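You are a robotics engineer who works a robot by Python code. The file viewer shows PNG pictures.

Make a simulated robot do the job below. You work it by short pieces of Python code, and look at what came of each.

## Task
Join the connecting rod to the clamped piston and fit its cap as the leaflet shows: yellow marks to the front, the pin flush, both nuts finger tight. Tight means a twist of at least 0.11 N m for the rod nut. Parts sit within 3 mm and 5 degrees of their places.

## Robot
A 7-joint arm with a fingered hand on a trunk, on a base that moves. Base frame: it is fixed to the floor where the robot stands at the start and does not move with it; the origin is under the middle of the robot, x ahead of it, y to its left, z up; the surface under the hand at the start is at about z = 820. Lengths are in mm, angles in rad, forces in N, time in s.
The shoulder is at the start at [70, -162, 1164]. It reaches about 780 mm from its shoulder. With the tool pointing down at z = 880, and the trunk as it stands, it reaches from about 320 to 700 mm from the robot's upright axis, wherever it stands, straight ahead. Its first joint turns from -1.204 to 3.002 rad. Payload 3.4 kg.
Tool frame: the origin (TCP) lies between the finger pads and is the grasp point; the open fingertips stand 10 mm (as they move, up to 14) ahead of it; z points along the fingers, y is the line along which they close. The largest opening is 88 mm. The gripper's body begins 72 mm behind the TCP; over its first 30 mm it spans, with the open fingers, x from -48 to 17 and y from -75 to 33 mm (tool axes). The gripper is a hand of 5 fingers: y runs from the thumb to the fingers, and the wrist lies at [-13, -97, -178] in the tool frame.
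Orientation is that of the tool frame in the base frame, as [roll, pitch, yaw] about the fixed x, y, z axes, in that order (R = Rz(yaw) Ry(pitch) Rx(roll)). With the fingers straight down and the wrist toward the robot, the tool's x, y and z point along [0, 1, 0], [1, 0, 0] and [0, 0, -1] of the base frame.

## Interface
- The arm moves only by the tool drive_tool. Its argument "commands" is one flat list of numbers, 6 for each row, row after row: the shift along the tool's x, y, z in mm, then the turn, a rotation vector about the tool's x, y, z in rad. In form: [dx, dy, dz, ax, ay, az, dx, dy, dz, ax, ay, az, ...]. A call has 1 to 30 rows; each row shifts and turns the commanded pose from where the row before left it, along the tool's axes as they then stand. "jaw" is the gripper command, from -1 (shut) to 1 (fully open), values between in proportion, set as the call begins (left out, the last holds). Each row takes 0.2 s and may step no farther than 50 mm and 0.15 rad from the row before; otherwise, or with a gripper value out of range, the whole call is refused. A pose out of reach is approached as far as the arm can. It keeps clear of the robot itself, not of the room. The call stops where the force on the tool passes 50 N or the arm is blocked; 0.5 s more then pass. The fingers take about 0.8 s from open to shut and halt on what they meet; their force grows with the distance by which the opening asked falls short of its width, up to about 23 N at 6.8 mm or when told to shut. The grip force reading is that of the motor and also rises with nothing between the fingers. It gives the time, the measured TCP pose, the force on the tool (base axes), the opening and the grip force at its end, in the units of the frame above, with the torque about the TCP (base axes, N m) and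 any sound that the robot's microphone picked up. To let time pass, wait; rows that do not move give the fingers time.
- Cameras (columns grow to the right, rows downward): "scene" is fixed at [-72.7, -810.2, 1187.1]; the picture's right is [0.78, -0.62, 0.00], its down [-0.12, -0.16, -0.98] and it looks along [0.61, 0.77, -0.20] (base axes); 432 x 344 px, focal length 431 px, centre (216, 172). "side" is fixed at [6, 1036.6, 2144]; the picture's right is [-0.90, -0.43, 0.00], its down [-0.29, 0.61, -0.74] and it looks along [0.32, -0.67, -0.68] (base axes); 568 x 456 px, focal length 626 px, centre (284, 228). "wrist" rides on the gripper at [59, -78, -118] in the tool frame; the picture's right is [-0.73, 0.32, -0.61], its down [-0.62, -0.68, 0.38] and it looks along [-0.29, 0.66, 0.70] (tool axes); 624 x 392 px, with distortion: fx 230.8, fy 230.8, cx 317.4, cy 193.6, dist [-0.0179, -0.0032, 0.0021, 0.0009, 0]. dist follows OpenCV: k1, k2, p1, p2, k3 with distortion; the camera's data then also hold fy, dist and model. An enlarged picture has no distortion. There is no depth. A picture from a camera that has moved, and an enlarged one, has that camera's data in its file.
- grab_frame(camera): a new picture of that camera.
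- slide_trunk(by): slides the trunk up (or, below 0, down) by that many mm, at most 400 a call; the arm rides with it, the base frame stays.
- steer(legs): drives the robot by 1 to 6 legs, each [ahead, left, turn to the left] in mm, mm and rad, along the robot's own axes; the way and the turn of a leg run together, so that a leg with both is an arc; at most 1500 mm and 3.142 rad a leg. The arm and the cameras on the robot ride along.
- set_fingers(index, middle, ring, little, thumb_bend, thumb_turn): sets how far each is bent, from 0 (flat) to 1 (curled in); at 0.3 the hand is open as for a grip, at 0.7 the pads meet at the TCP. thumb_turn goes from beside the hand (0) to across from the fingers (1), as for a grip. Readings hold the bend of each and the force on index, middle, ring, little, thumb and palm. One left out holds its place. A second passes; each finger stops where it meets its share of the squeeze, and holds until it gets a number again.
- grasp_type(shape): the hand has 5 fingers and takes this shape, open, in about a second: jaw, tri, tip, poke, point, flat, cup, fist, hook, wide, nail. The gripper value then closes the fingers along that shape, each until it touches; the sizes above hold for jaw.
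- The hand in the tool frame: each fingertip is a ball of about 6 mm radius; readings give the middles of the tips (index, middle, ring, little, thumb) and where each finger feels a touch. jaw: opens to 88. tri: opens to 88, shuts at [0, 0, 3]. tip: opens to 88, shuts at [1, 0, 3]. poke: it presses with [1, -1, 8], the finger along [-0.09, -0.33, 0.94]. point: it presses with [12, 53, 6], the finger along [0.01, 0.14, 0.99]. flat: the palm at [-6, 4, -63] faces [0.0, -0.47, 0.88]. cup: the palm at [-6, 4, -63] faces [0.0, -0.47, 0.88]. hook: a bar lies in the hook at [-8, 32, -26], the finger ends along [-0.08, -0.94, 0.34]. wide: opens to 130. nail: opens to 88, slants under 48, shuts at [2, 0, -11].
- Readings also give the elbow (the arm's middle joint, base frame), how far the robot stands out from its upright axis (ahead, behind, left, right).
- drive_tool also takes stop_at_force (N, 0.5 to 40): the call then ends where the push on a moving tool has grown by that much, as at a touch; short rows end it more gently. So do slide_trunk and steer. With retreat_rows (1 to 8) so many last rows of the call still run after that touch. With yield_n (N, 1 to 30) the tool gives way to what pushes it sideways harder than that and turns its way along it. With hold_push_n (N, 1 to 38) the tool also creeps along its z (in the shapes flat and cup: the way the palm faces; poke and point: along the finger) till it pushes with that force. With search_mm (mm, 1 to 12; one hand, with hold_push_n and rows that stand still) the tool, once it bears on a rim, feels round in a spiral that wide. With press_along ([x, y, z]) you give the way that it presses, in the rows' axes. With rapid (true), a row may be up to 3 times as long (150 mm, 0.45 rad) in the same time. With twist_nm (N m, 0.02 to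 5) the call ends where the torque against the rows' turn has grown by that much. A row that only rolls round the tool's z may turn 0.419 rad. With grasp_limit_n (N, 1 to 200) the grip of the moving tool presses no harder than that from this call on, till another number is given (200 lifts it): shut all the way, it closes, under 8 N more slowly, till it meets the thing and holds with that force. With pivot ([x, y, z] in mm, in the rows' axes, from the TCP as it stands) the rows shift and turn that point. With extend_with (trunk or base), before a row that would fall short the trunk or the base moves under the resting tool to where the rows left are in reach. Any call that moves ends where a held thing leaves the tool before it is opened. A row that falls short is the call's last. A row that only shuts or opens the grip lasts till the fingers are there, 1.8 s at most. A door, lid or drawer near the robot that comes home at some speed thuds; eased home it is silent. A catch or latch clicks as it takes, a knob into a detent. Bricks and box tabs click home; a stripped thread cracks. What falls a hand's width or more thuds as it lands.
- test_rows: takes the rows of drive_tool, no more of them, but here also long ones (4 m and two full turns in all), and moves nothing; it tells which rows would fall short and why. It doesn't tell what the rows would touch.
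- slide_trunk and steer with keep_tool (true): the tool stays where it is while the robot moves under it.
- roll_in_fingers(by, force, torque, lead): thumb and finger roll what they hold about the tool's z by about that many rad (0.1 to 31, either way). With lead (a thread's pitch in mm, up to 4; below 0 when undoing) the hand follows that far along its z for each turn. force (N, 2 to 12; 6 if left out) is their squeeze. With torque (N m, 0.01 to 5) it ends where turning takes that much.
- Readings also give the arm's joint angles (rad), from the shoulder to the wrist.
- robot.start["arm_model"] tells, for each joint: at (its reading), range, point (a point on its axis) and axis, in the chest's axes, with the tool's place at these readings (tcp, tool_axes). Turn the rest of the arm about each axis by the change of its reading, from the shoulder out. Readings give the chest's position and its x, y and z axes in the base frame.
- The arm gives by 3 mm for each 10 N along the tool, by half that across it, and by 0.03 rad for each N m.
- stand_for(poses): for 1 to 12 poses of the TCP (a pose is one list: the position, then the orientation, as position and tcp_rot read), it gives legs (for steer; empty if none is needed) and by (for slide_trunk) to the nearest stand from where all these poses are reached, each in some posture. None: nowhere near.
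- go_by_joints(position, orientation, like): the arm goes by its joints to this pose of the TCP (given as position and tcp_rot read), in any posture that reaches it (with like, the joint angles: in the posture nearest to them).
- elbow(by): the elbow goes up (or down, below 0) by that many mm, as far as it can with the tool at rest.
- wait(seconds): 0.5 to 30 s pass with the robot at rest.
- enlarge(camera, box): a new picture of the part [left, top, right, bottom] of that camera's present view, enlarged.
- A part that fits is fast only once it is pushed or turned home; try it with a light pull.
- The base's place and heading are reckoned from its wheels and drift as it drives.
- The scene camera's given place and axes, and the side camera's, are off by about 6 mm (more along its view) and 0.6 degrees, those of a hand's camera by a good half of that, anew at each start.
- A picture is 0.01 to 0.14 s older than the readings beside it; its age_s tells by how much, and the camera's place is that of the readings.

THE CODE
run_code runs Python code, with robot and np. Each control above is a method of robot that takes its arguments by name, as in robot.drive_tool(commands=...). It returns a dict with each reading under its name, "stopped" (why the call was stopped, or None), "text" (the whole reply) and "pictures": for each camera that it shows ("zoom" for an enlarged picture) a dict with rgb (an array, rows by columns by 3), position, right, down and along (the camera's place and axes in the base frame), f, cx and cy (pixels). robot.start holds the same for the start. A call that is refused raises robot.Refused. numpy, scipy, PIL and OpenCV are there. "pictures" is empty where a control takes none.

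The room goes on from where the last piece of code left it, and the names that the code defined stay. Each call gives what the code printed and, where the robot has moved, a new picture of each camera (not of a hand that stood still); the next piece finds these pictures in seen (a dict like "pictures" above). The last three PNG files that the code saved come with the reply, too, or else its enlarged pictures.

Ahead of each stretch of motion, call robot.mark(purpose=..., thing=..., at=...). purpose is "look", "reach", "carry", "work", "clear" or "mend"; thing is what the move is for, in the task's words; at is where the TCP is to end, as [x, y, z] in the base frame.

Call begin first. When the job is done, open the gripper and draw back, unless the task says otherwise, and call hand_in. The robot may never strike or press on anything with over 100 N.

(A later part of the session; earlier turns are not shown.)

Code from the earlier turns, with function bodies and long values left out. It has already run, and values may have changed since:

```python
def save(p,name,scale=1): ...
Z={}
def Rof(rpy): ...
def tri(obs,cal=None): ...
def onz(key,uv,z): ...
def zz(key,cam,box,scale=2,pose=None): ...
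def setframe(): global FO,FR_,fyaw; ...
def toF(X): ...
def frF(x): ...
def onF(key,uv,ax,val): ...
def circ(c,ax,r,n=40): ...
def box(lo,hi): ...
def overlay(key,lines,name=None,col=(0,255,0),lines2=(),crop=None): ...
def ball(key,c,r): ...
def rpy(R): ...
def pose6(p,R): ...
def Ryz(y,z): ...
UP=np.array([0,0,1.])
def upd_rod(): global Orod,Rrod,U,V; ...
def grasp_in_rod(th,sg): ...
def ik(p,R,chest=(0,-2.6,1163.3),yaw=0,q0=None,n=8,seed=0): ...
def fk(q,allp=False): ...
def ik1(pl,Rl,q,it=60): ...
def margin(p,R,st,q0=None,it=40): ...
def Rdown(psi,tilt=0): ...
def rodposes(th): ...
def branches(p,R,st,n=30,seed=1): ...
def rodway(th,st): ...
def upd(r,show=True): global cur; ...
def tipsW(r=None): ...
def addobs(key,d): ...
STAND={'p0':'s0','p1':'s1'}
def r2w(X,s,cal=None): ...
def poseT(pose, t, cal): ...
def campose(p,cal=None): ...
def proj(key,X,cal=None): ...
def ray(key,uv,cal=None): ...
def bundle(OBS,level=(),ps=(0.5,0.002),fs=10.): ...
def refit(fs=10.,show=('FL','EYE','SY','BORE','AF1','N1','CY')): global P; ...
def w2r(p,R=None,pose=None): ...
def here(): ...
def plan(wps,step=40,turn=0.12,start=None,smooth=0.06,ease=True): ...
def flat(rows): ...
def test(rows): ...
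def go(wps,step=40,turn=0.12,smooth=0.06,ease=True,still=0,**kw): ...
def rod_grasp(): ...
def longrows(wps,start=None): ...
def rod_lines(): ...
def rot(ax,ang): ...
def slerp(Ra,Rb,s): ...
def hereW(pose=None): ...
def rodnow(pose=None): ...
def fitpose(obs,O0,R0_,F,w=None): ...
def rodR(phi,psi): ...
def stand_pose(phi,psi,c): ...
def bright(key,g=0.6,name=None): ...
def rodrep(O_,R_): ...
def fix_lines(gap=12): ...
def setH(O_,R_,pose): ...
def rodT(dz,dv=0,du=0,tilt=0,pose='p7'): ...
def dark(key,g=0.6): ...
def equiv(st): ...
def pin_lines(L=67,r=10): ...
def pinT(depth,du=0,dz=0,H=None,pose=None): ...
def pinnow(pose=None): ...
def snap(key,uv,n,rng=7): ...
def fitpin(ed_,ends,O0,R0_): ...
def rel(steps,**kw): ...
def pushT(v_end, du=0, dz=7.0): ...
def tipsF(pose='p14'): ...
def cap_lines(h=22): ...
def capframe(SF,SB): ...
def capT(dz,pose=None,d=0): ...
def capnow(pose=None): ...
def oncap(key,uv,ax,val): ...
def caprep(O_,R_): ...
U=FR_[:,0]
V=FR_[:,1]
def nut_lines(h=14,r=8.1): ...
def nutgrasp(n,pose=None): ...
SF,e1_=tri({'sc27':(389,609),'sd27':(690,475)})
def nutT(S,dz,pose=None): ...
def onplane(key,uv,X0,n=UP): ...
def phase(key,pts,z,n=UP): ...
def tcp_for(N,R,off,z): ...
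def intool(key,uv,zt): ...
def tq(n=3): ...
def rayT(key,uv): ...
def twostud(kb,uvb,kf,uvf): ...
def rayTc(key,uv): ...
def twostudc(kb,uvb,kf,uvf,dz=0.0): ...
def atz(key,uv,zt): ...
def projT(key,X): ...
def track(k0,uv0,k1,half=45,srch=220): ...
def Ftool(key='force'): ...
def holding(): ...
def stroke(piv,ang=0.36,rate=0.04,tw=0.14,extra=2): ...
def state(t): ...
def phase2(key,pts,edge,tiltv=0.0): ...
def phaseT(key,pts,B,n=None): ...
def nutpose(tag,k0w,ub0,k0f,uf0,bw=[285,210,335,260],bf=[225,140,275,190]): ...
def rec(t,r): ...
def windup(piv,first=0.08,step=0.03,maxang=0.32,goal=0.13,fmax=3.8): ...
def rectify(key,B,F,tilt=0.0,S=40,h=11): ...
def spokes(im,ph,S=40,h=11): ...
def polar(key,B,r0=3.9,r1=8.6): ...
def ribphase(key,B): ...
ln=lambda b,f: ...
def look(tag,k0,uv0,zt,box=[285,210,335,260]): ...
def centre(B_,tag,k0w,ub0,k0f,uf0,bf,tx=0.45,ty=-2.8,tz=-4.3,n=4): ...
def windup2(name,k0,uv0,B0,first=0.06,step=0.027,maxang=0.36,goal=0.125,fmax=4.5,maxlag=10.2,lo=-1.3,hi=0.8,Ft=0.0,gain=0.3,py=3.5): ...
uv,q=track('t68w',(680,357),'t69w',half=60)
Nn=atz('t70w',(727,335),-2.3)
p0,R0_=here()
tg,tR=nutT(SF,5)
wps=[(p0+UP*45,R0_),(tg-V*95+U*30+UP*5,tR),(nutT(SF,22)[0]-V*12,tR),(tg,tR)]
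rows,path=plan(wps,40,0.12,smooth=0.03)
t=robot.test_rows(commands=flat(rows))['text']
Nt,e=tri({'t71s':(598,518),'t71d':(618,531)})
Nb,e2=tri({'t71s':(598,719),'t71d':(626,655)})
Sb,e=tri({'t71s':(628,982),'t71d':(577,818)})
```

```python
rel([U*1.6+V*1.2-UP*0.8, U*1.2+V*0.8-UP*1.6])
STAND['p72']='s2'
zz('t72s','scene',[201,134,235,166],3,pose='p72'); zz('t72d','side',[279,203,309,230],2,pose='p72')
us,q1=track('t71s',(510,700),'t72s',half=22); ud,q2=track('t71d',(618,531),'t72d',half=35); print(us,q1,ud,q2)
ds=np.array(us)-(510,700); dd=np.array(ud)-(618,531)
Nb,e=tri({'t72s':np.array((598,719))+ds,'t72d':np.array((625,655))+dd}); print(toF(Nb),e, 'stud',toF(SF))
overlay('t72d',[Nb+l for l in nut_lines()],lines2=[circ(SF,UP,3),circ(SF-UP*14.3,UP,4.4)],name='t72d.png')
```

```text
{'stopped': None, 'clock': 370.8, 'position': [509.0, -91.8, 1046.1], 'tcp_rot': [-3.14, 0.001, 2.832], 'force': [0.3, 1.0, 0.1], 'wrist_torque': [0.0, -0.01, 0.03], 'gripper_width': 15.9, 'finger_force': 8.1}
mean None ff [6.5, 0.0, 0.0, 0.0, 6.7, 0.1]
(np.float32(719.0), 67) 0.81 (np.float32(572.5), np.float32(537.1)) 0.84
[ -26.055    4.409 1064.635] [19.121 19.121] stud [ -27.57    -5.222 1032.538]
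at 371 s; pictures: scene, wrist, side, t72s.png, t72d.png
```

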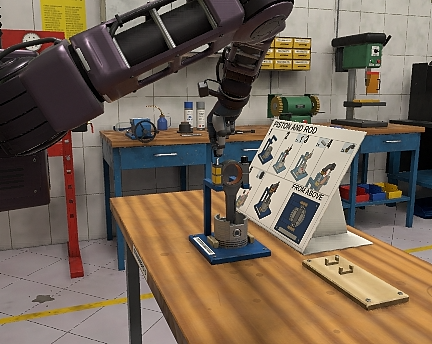

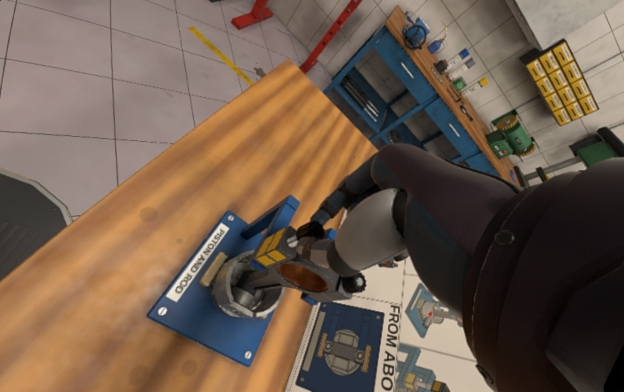

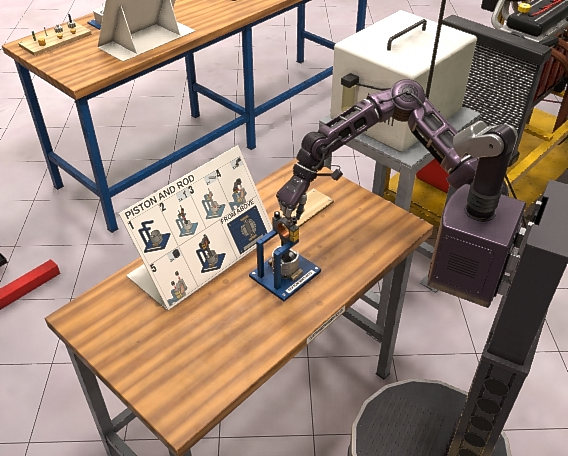

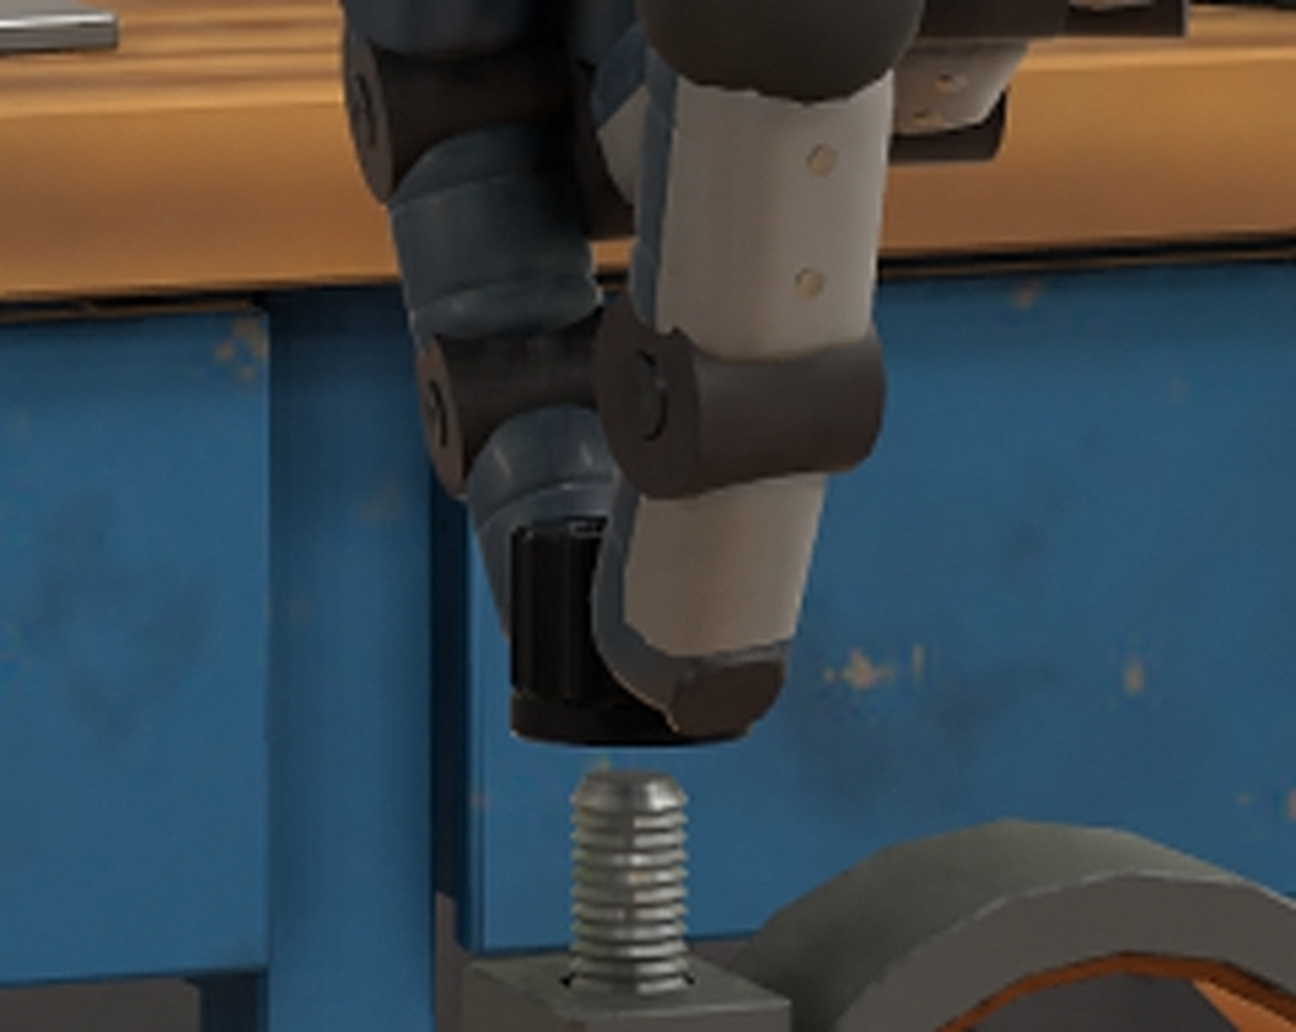

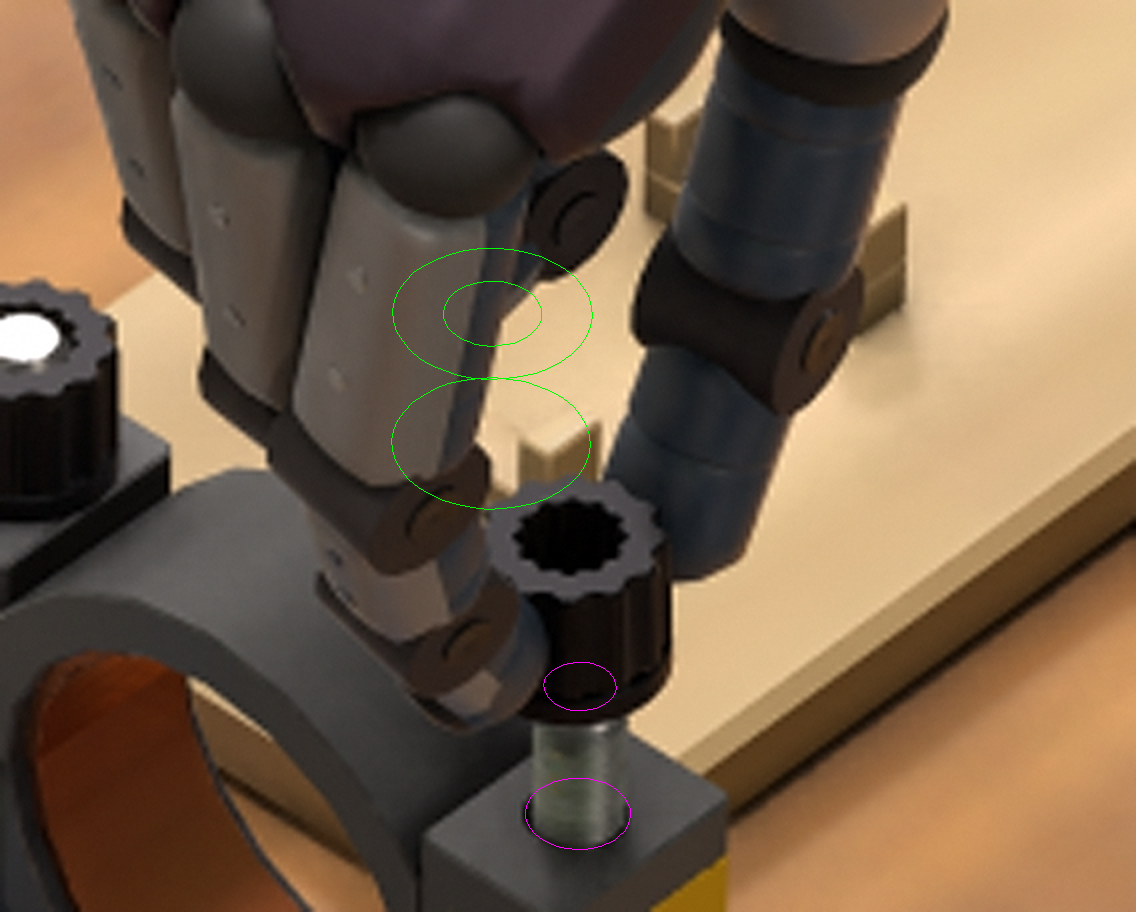

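```python
z0=here()[0][2]
rel([-UP*2]*6+[-UP*1],stop_at_force=2.0); state('down'); print('sunk',z0-here()[0][2])
STAND['p73']='s2'
zz('t73s','scene',[201,138,235,170],3,pose='p73'); zz('t73d','side',[279,205,309,232],2,pose='p73'); zz('t73w','wrist',[275,205,335,265],2,pose='p73'); dark('t73w',0.6); save(Z['t73w'],'t73w.png',2)
```

```text
{'stopped': "stopped in row 7: the force on the tool changed by as much as was asked; the commanded pose now lies on the row's line, as far along as the tool got", 'clock': 372.9, 'position': [509.3, -90.1, 1036.1], 'tcp_rot': [-3.137, 0.0, 2.83], 'force': [-0.3, -0.5, -0.6], 'wrist_torque': [0.01, -0.01, -0.03], 'gripper_width': 16.0, 'finger_force': 7.8}
mean None ff [6.5, 0.0, 0.1, 0.0, 7.2, 0.1]
down clk 372.9 stop stopped in row 7: the force on the tool changed by as much as was asked; the commanded pose now lies on the row's line, as far along as the tool got Tz -0.03 Ft [ 0.1 -0.6  0.6] yaw 2.83 ff 6.5 7.2 tips [1.3, 11.0, 2.7] [-0.6, -12.2, 2.2] touch [1.0, 7.6, 1.2] [0.6, -8.7, 1.7]
sunk 10.0
at 373 s; pictures: scene, wrist, side, t73s.png, t73d.png, t73w.png
```

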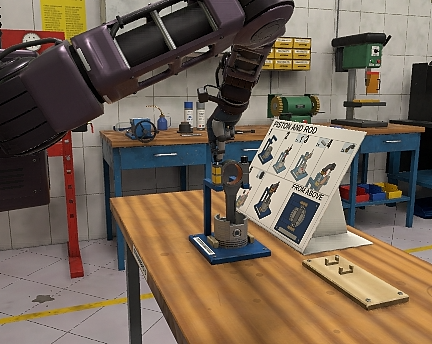

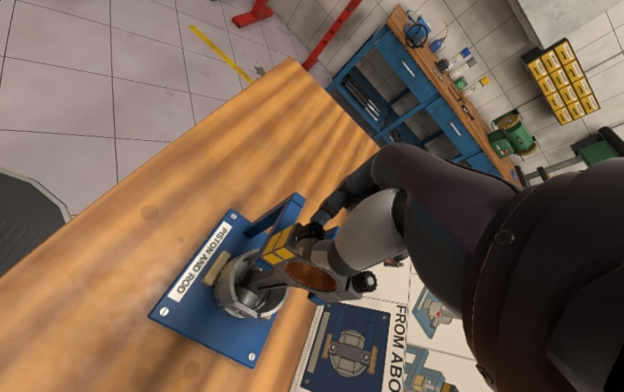

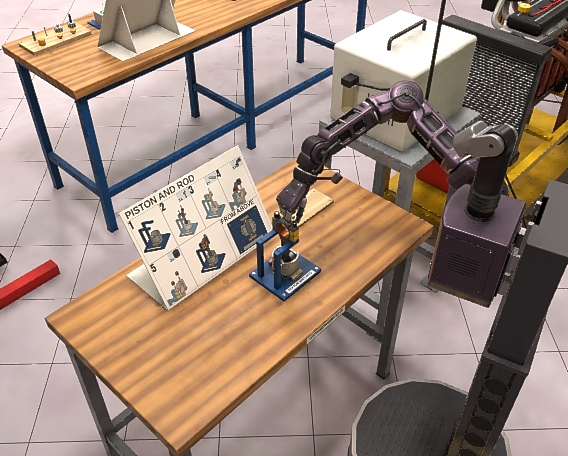

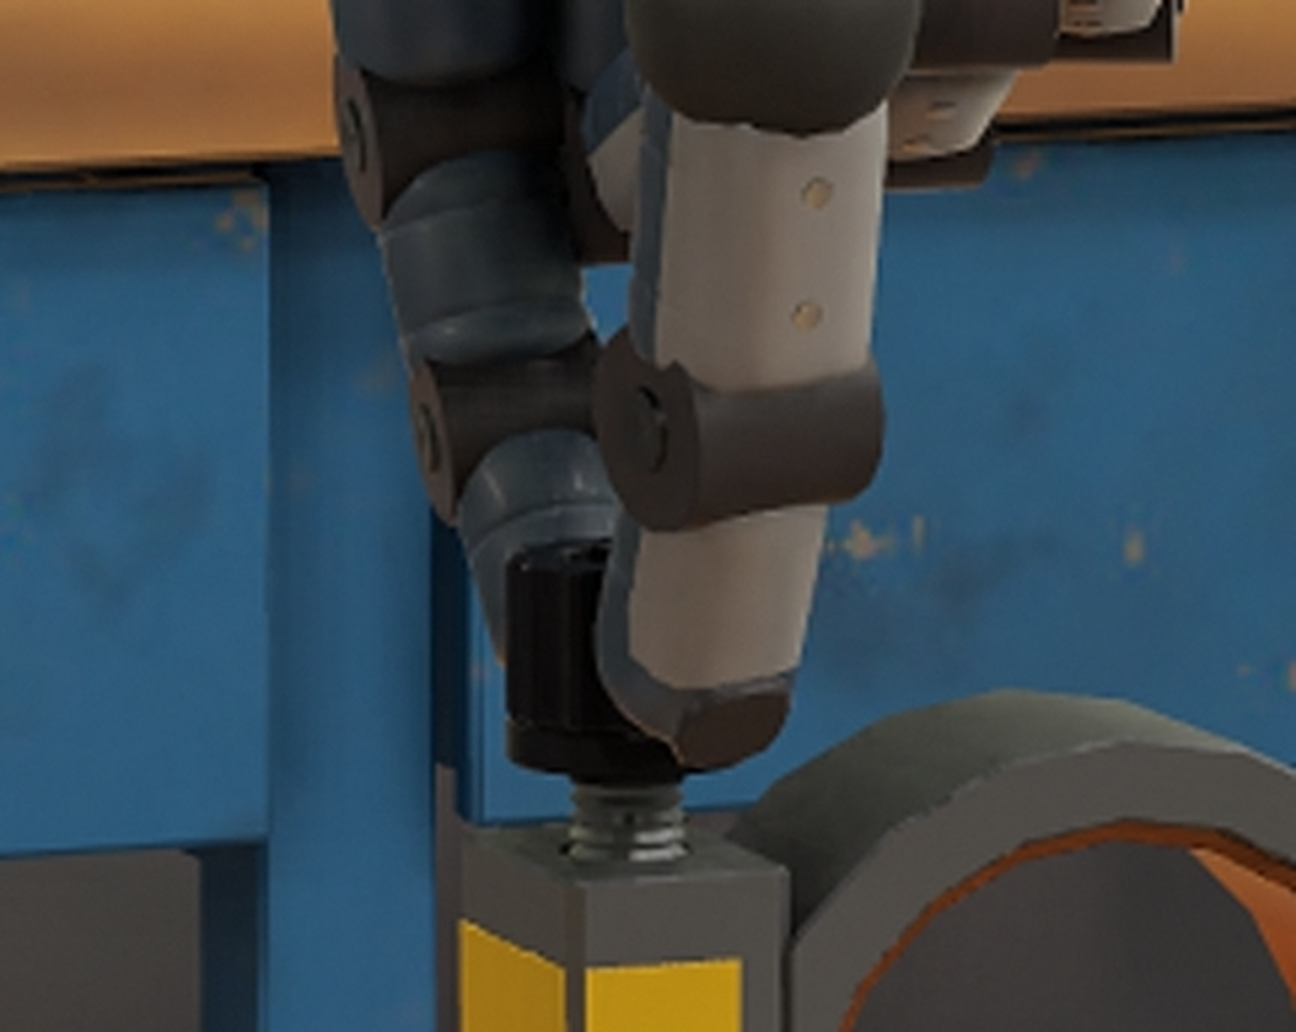

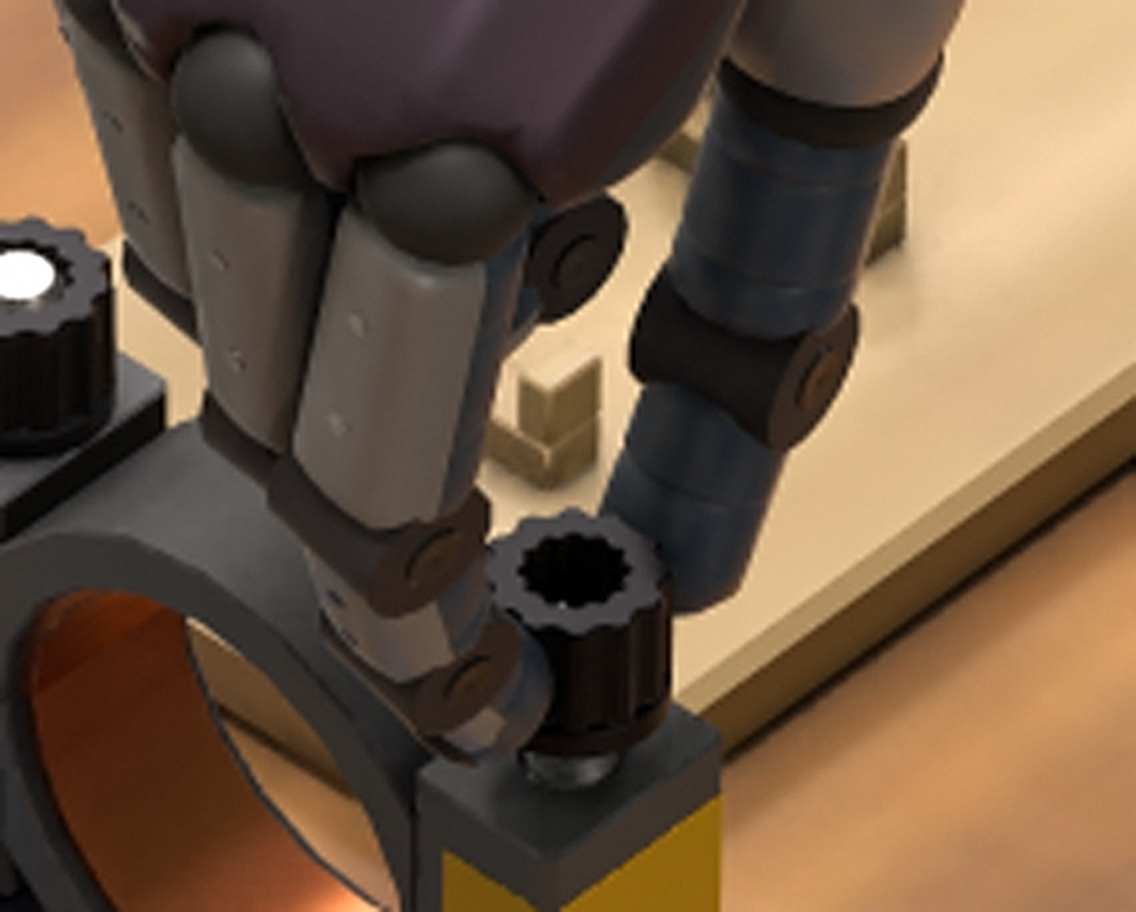

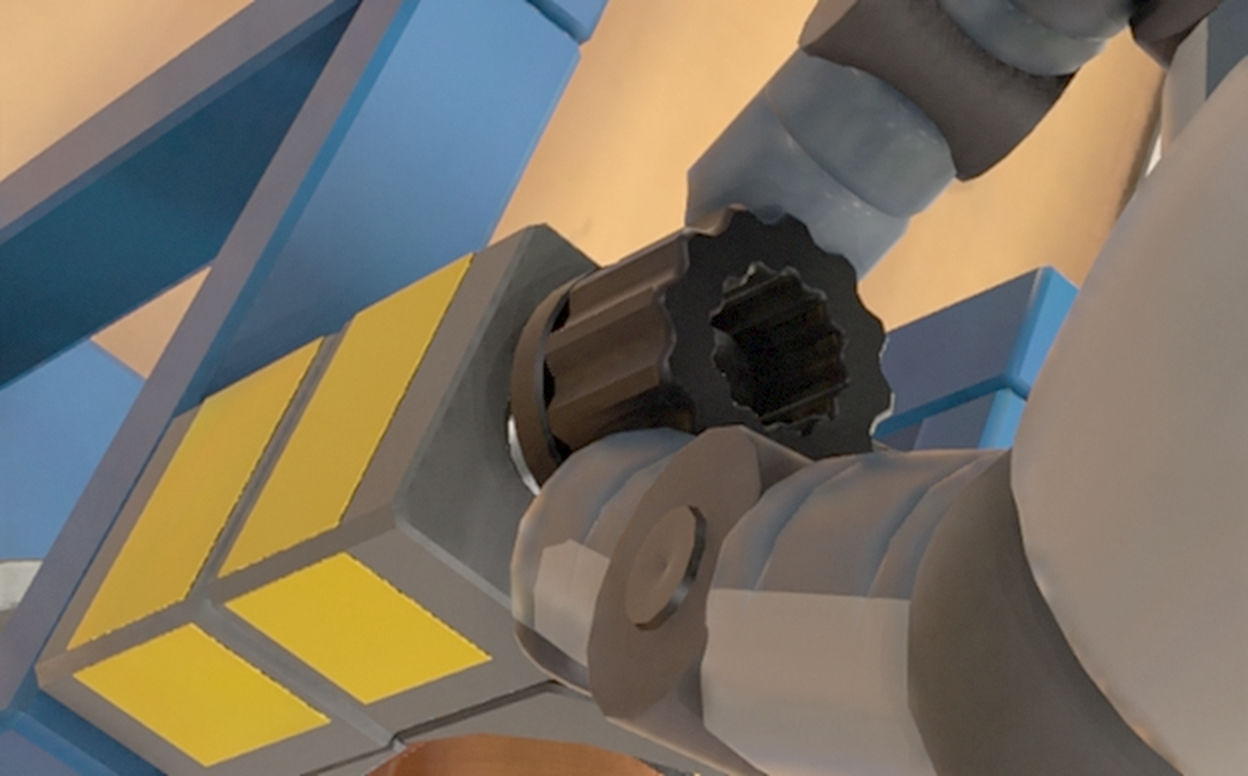

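```python
robot.mark(purpose='work',thing='second rod nut',at=[float(x) for x in here()[0]-UP*6.3])
r=robot.roll_in_fingers(by=9.4,force=6,lead=1.1); upd(r); print([l for l in r['text'].split('\n') if 'roll' in l or 'stop' in l]); state('rolled')
STAND['p74']='s2'
zz('t74s','scene',[201,138,235,170],3,pose='p74'); zz('t74d','side',[279,205,309,232],2,pose='p74'); zz('t74w','wrist',[285,210,335,260],2,pose='p74'); dark('t74w',0.6); save(Z['t74w'],'t74w.png',2)
```

```text
{'stopped': None, 'clock': 401.2, 'position': [508.1, -90.5, 1034.2], 'tcp_rot': [-3.137, 0.0, 2.83], 'force': [0.3, -0.2, -0.4], 'wrist_torque': [-0.01, 0.03, 0.01], 'gripper_width': 21.7, 'finger_force': 0.1}
['fingers rolled: 9.529']
rolled clk 401.2 stop None Tz 0.01 Ft [-0.3 -0.1  0.4] yaw 2.83 ff 0.0 0.0 tips [7.5, 12.6, 2.0] [-5.4, -14.7, 2.2] touch None None
at 401 s; pictures: scene, wrist, side, t74s.png, t74d.png, t74w.png
```

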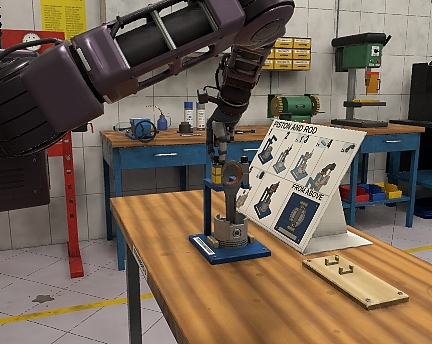

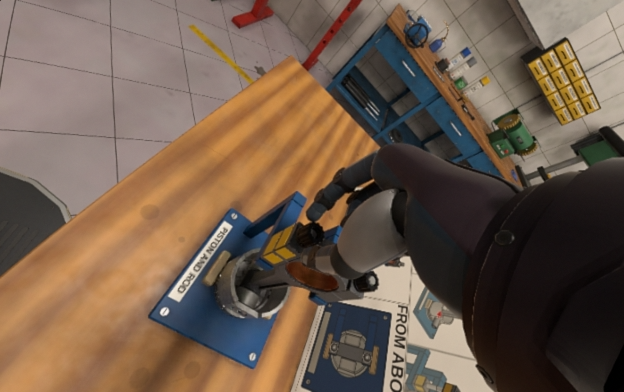

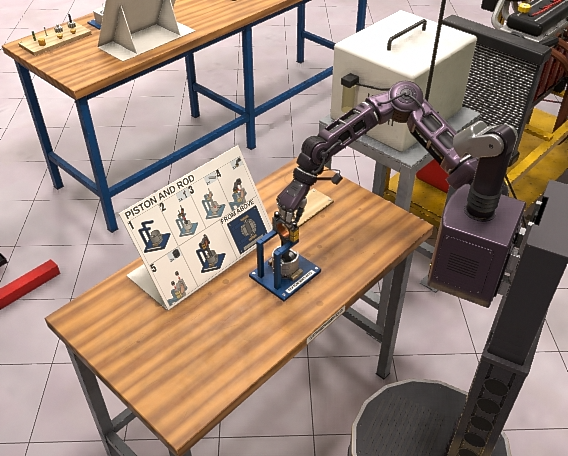

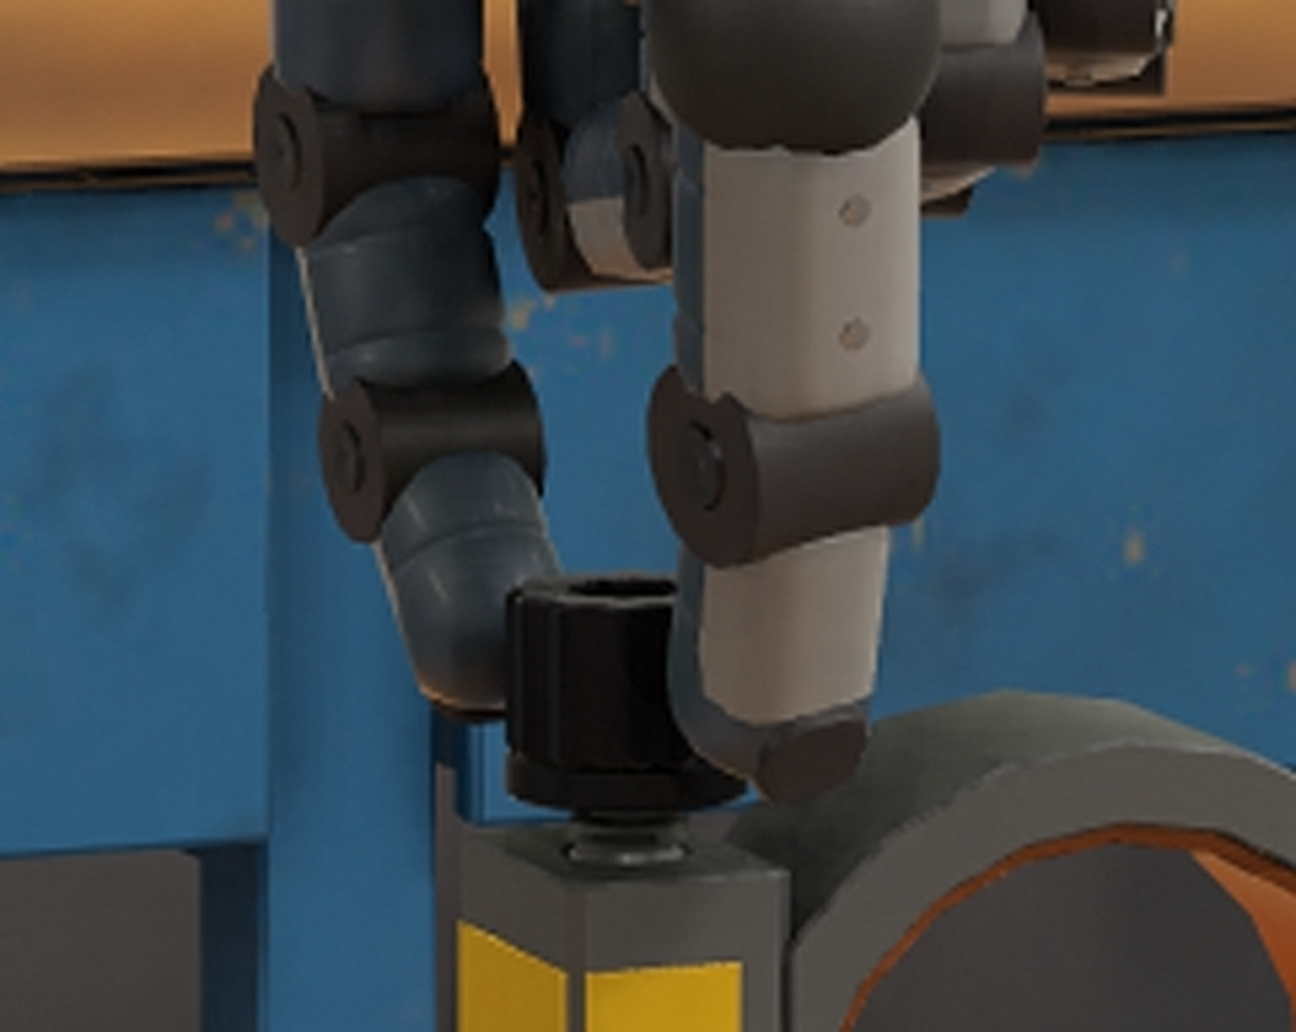

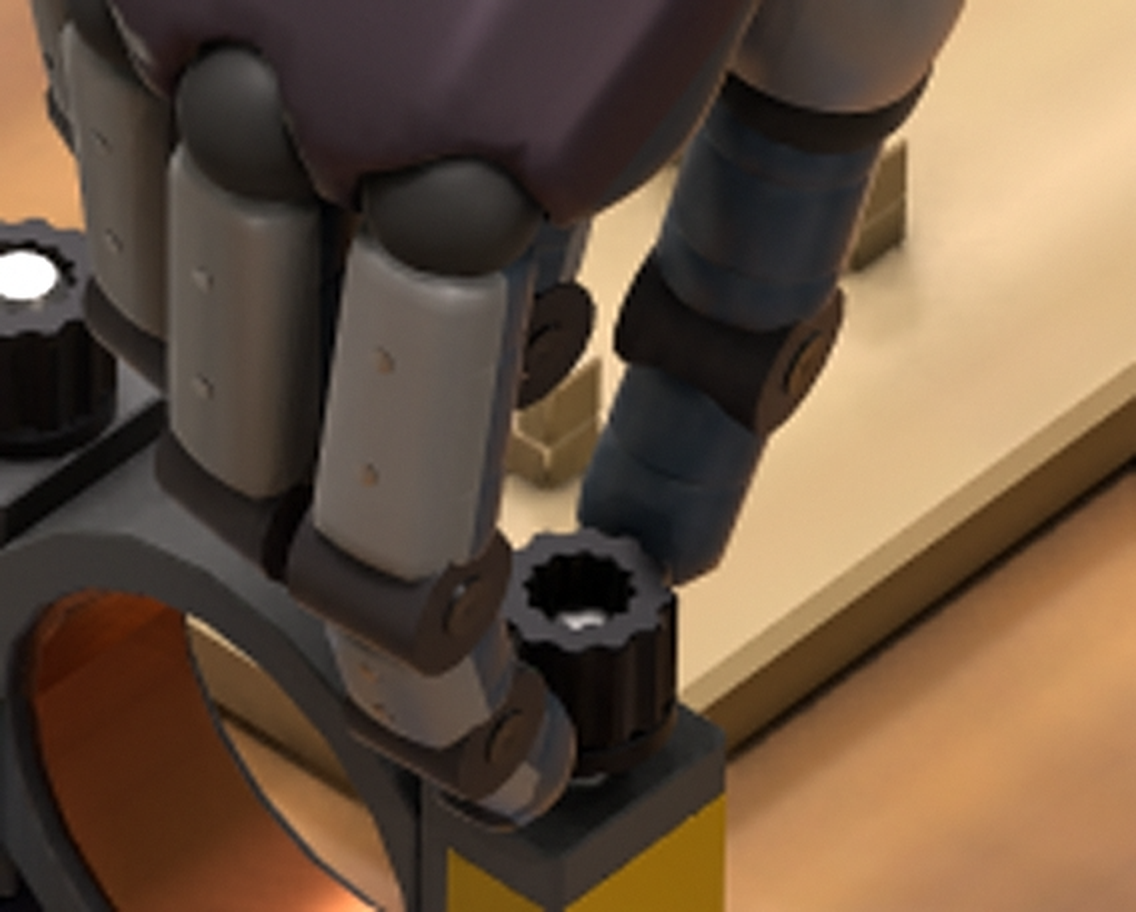

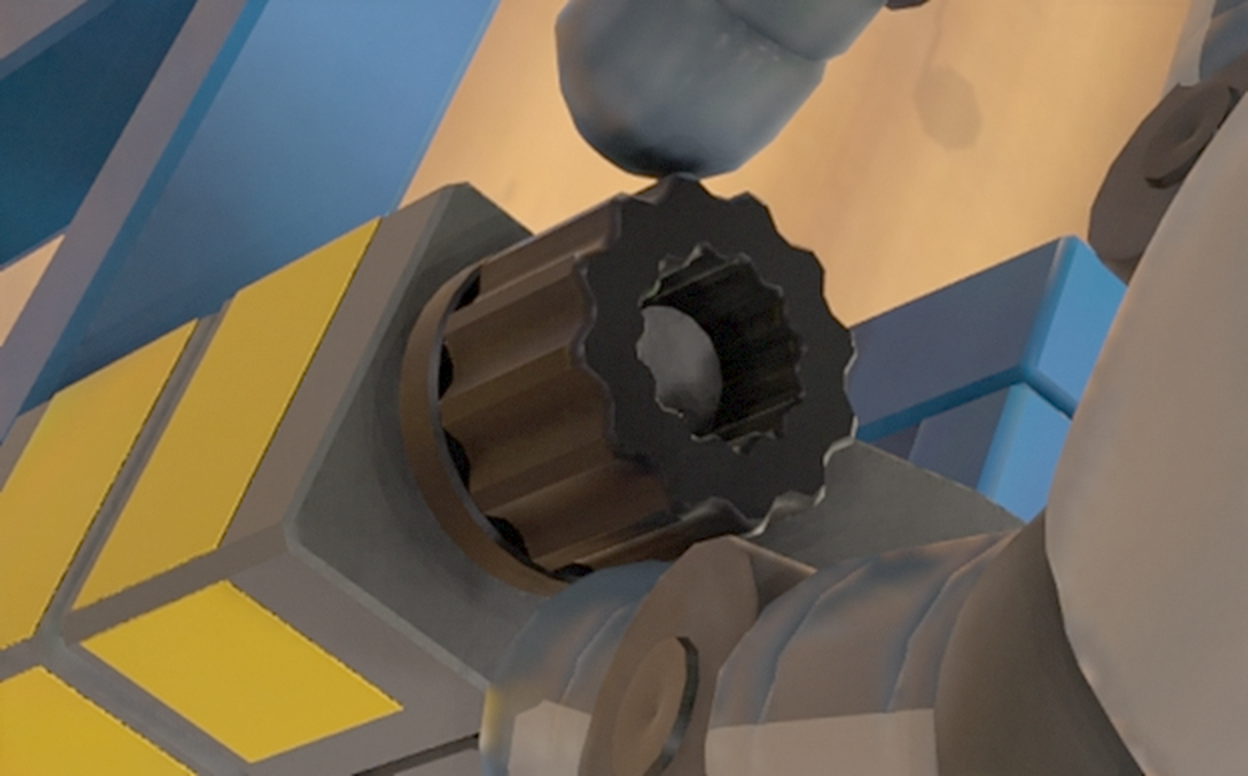

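```python
r=robot.roll_in_fingers(by=22,force=6,lead=1.15); upd(r); print([l for l in r['text'].split('\n') if 'roll' in l or 'stop' in l]); state('rolled')
STAND['p75']='s2'
zz('t75s','scene',[201,138,235,170],3,pose='p75'); zz('t75d','side',[279,205,309,232],2,pose='p75'); zz('t75w','wrist',[285,210,335,260],2,pose='p75'); dark('t75w',0.6); save(Z['t75w'],'t75w.png',2)
```

```text
{'stopped': None, 'clock': 482.0, 'position': [509.5, -90.7, 1029.6], 'tcp_rot': [-3.14, -0.006, 2.822], 'force': [1.3, -0.7, 0.3], 'wrist_torque': [0.04, 0.01, 0.02], 'gripper_width': 15.1, 'finger_force': 0.0}
['fingers rolled: 20.822']
rolled clk 482.0 stop None Tz 0.02 Ft [-2.2 -0.4  0.3] yaw 2.822 ff 0.6 1.1 tips [0.8, 12.2, 3.1] [-4.1, -12.8, 1.7] touch [1.4, 7.4, 3.1] [-1.4, -7.7, 2.5]
at 482 s; pictures: scene, wrist, side, t75s.png, t75d.png, t75w.png
```

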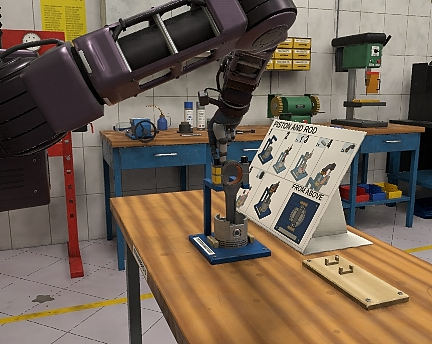

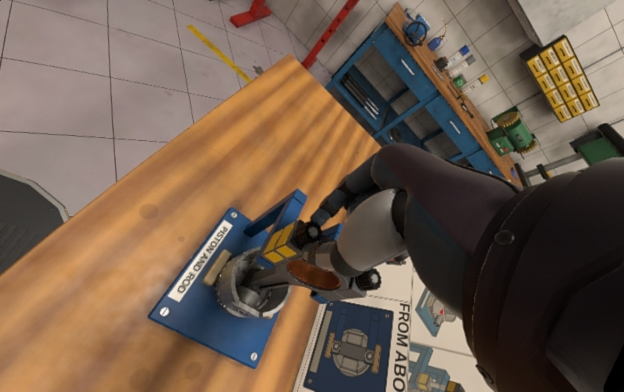

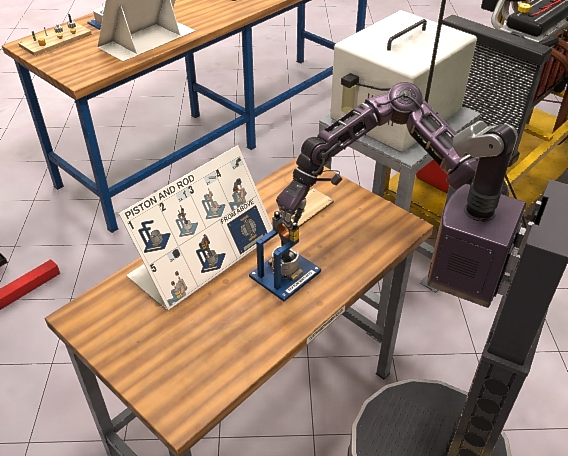

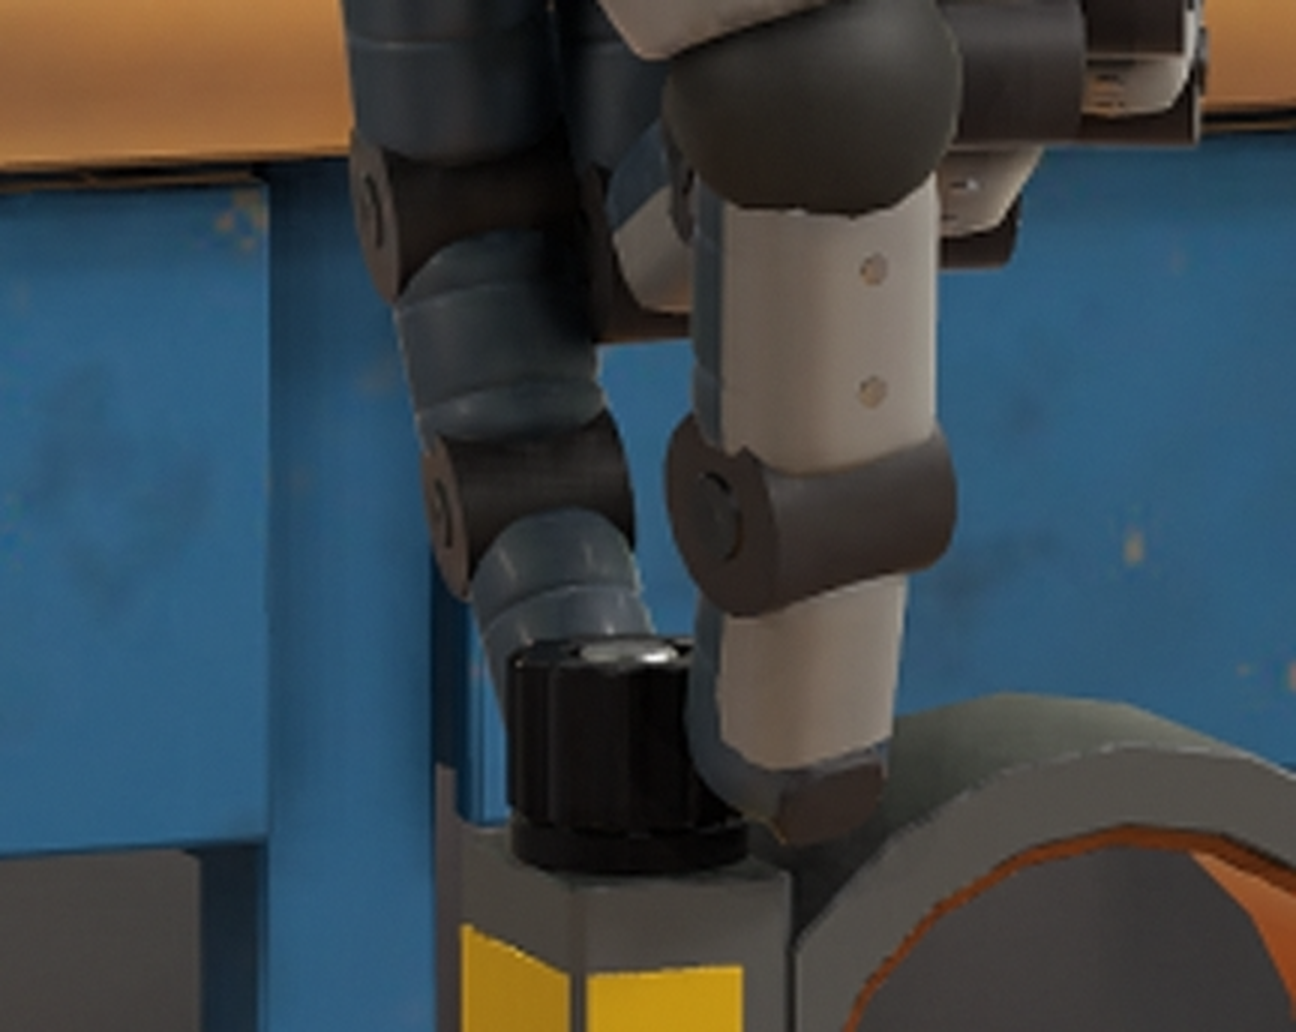

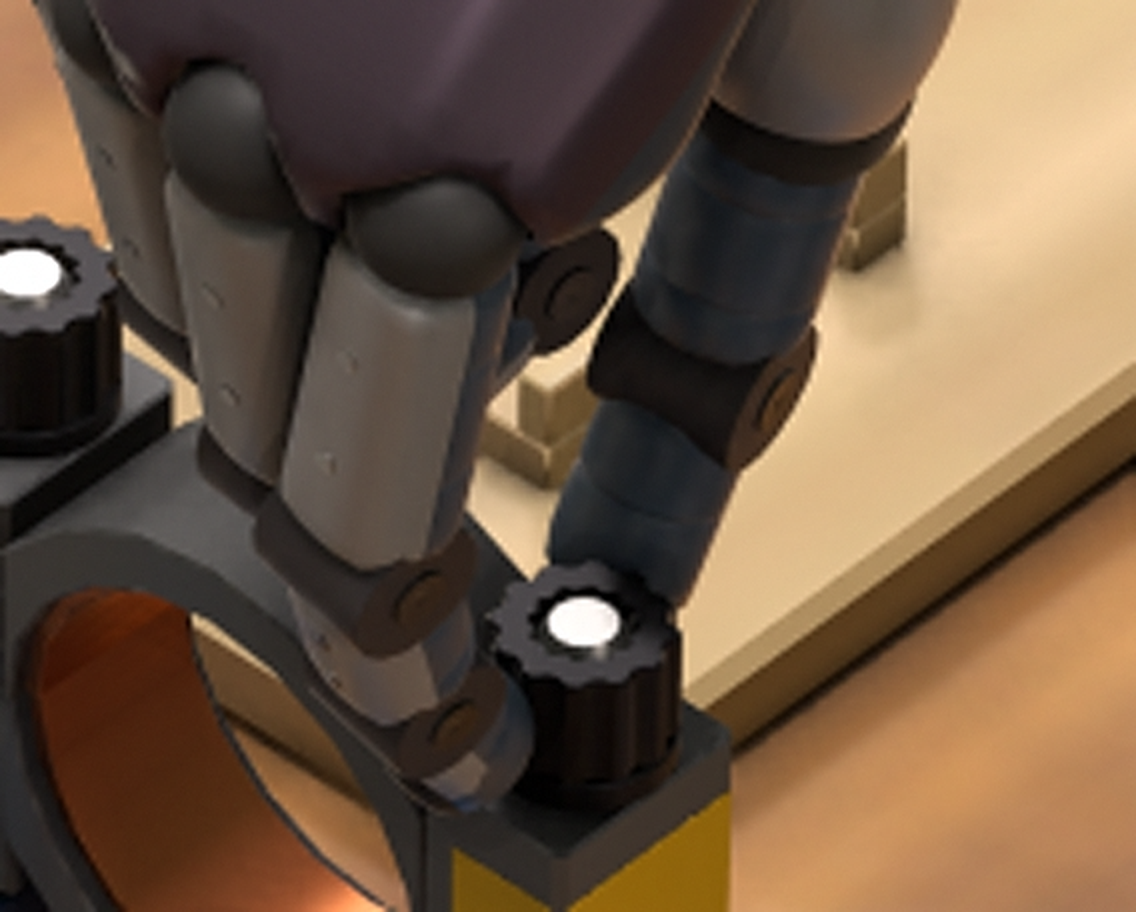

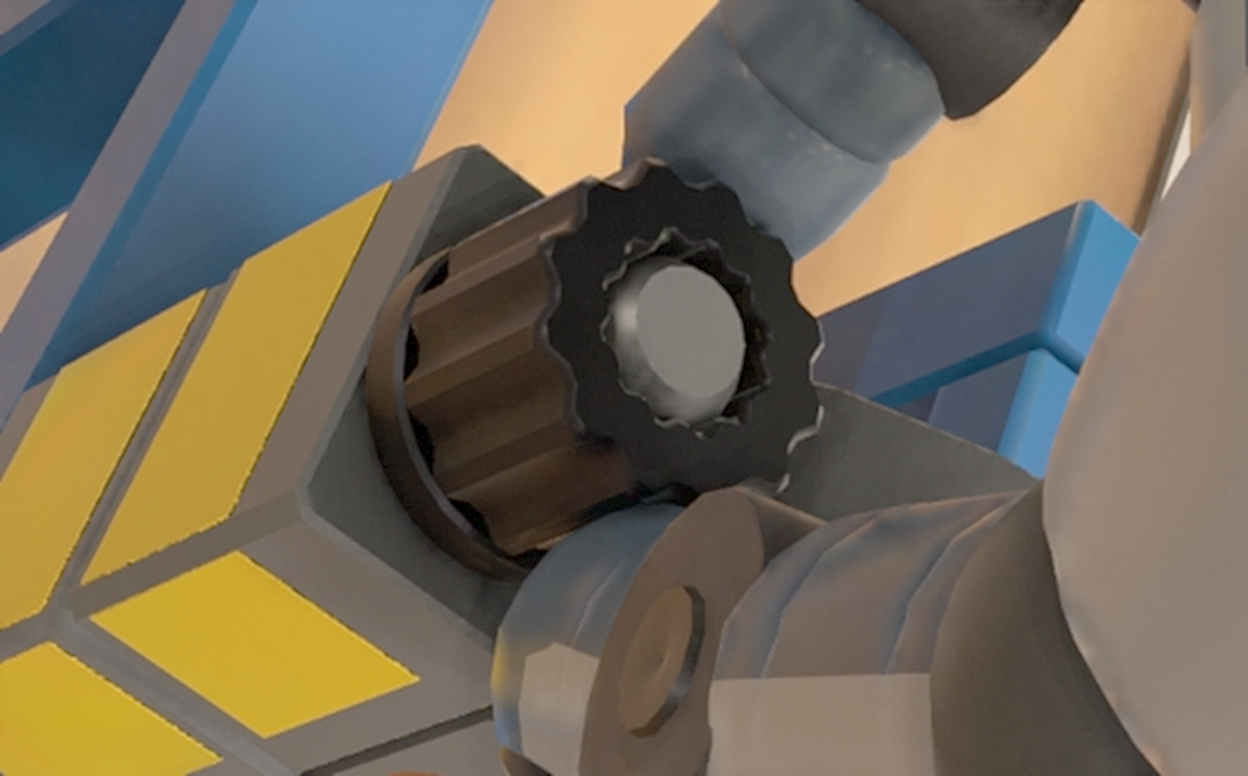

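```python
print(r['text'])
zz('t75b','wrist',[345,255,395,305],2,pose='p75'); dark('t75b',0.6); save(Z['t75b'],'t75b.png',2)
zz('t75z','scene',[205,148,262,180],3,pose='p75')
```

```text
clock: 482.0
position: [509.5, -90.7, 1029.6]
tcp_rot: [-3.14, -0.006, 2.822]
force: [1.3, -0.7, 0.3]
mean force: [1.92, -1.04, -0.29]
wrist_torque: [0.04, 0.01, 0.02]
gripper_width: 15.1
finger_force: 0.0
shape: tip
bend: [0.65, 1.0, 1.0, 1.0, 0.64, 1.0]
finger forces: [0.6, 0.0, 0.0, 0.0, 1.1, 0.1]
fingertips: [[0.8, 12.2, 3.1], [-7.8, -1.9, -50.3], [-20.8, -2.4, -54.7], [-31.0, -5.2, -58.6], [-4.1, -12.8, 1.7]]
touch: [[1.4, 7.4, 3.1], -, -, -, [-1.4, -7.7, 2.5]]
joint angles: [2.053, 0.421, -2.107, 1.663, -0.876, 0.627, 2.723]
elbow: [332.4, -380.9, 1281.7]
trunk travel left (down, up): [-647.0, 293.0]
robot x, y, heading: [9.6, -99.9, -0.051]
stands out: [553.0, 261.0, 261.0, 340.0]
chest position: [12.7, -102.2, 1160.6]
chest axes: [[0.9987, -0.0518, -0.0011], [0.0518, 0.9987, 0.0013], [0.0011, -0.0014, 1.0]]
fingers rolled: 20.822
strokes: 29
at 482 s; pictures: t75b.png, t75z.png
```

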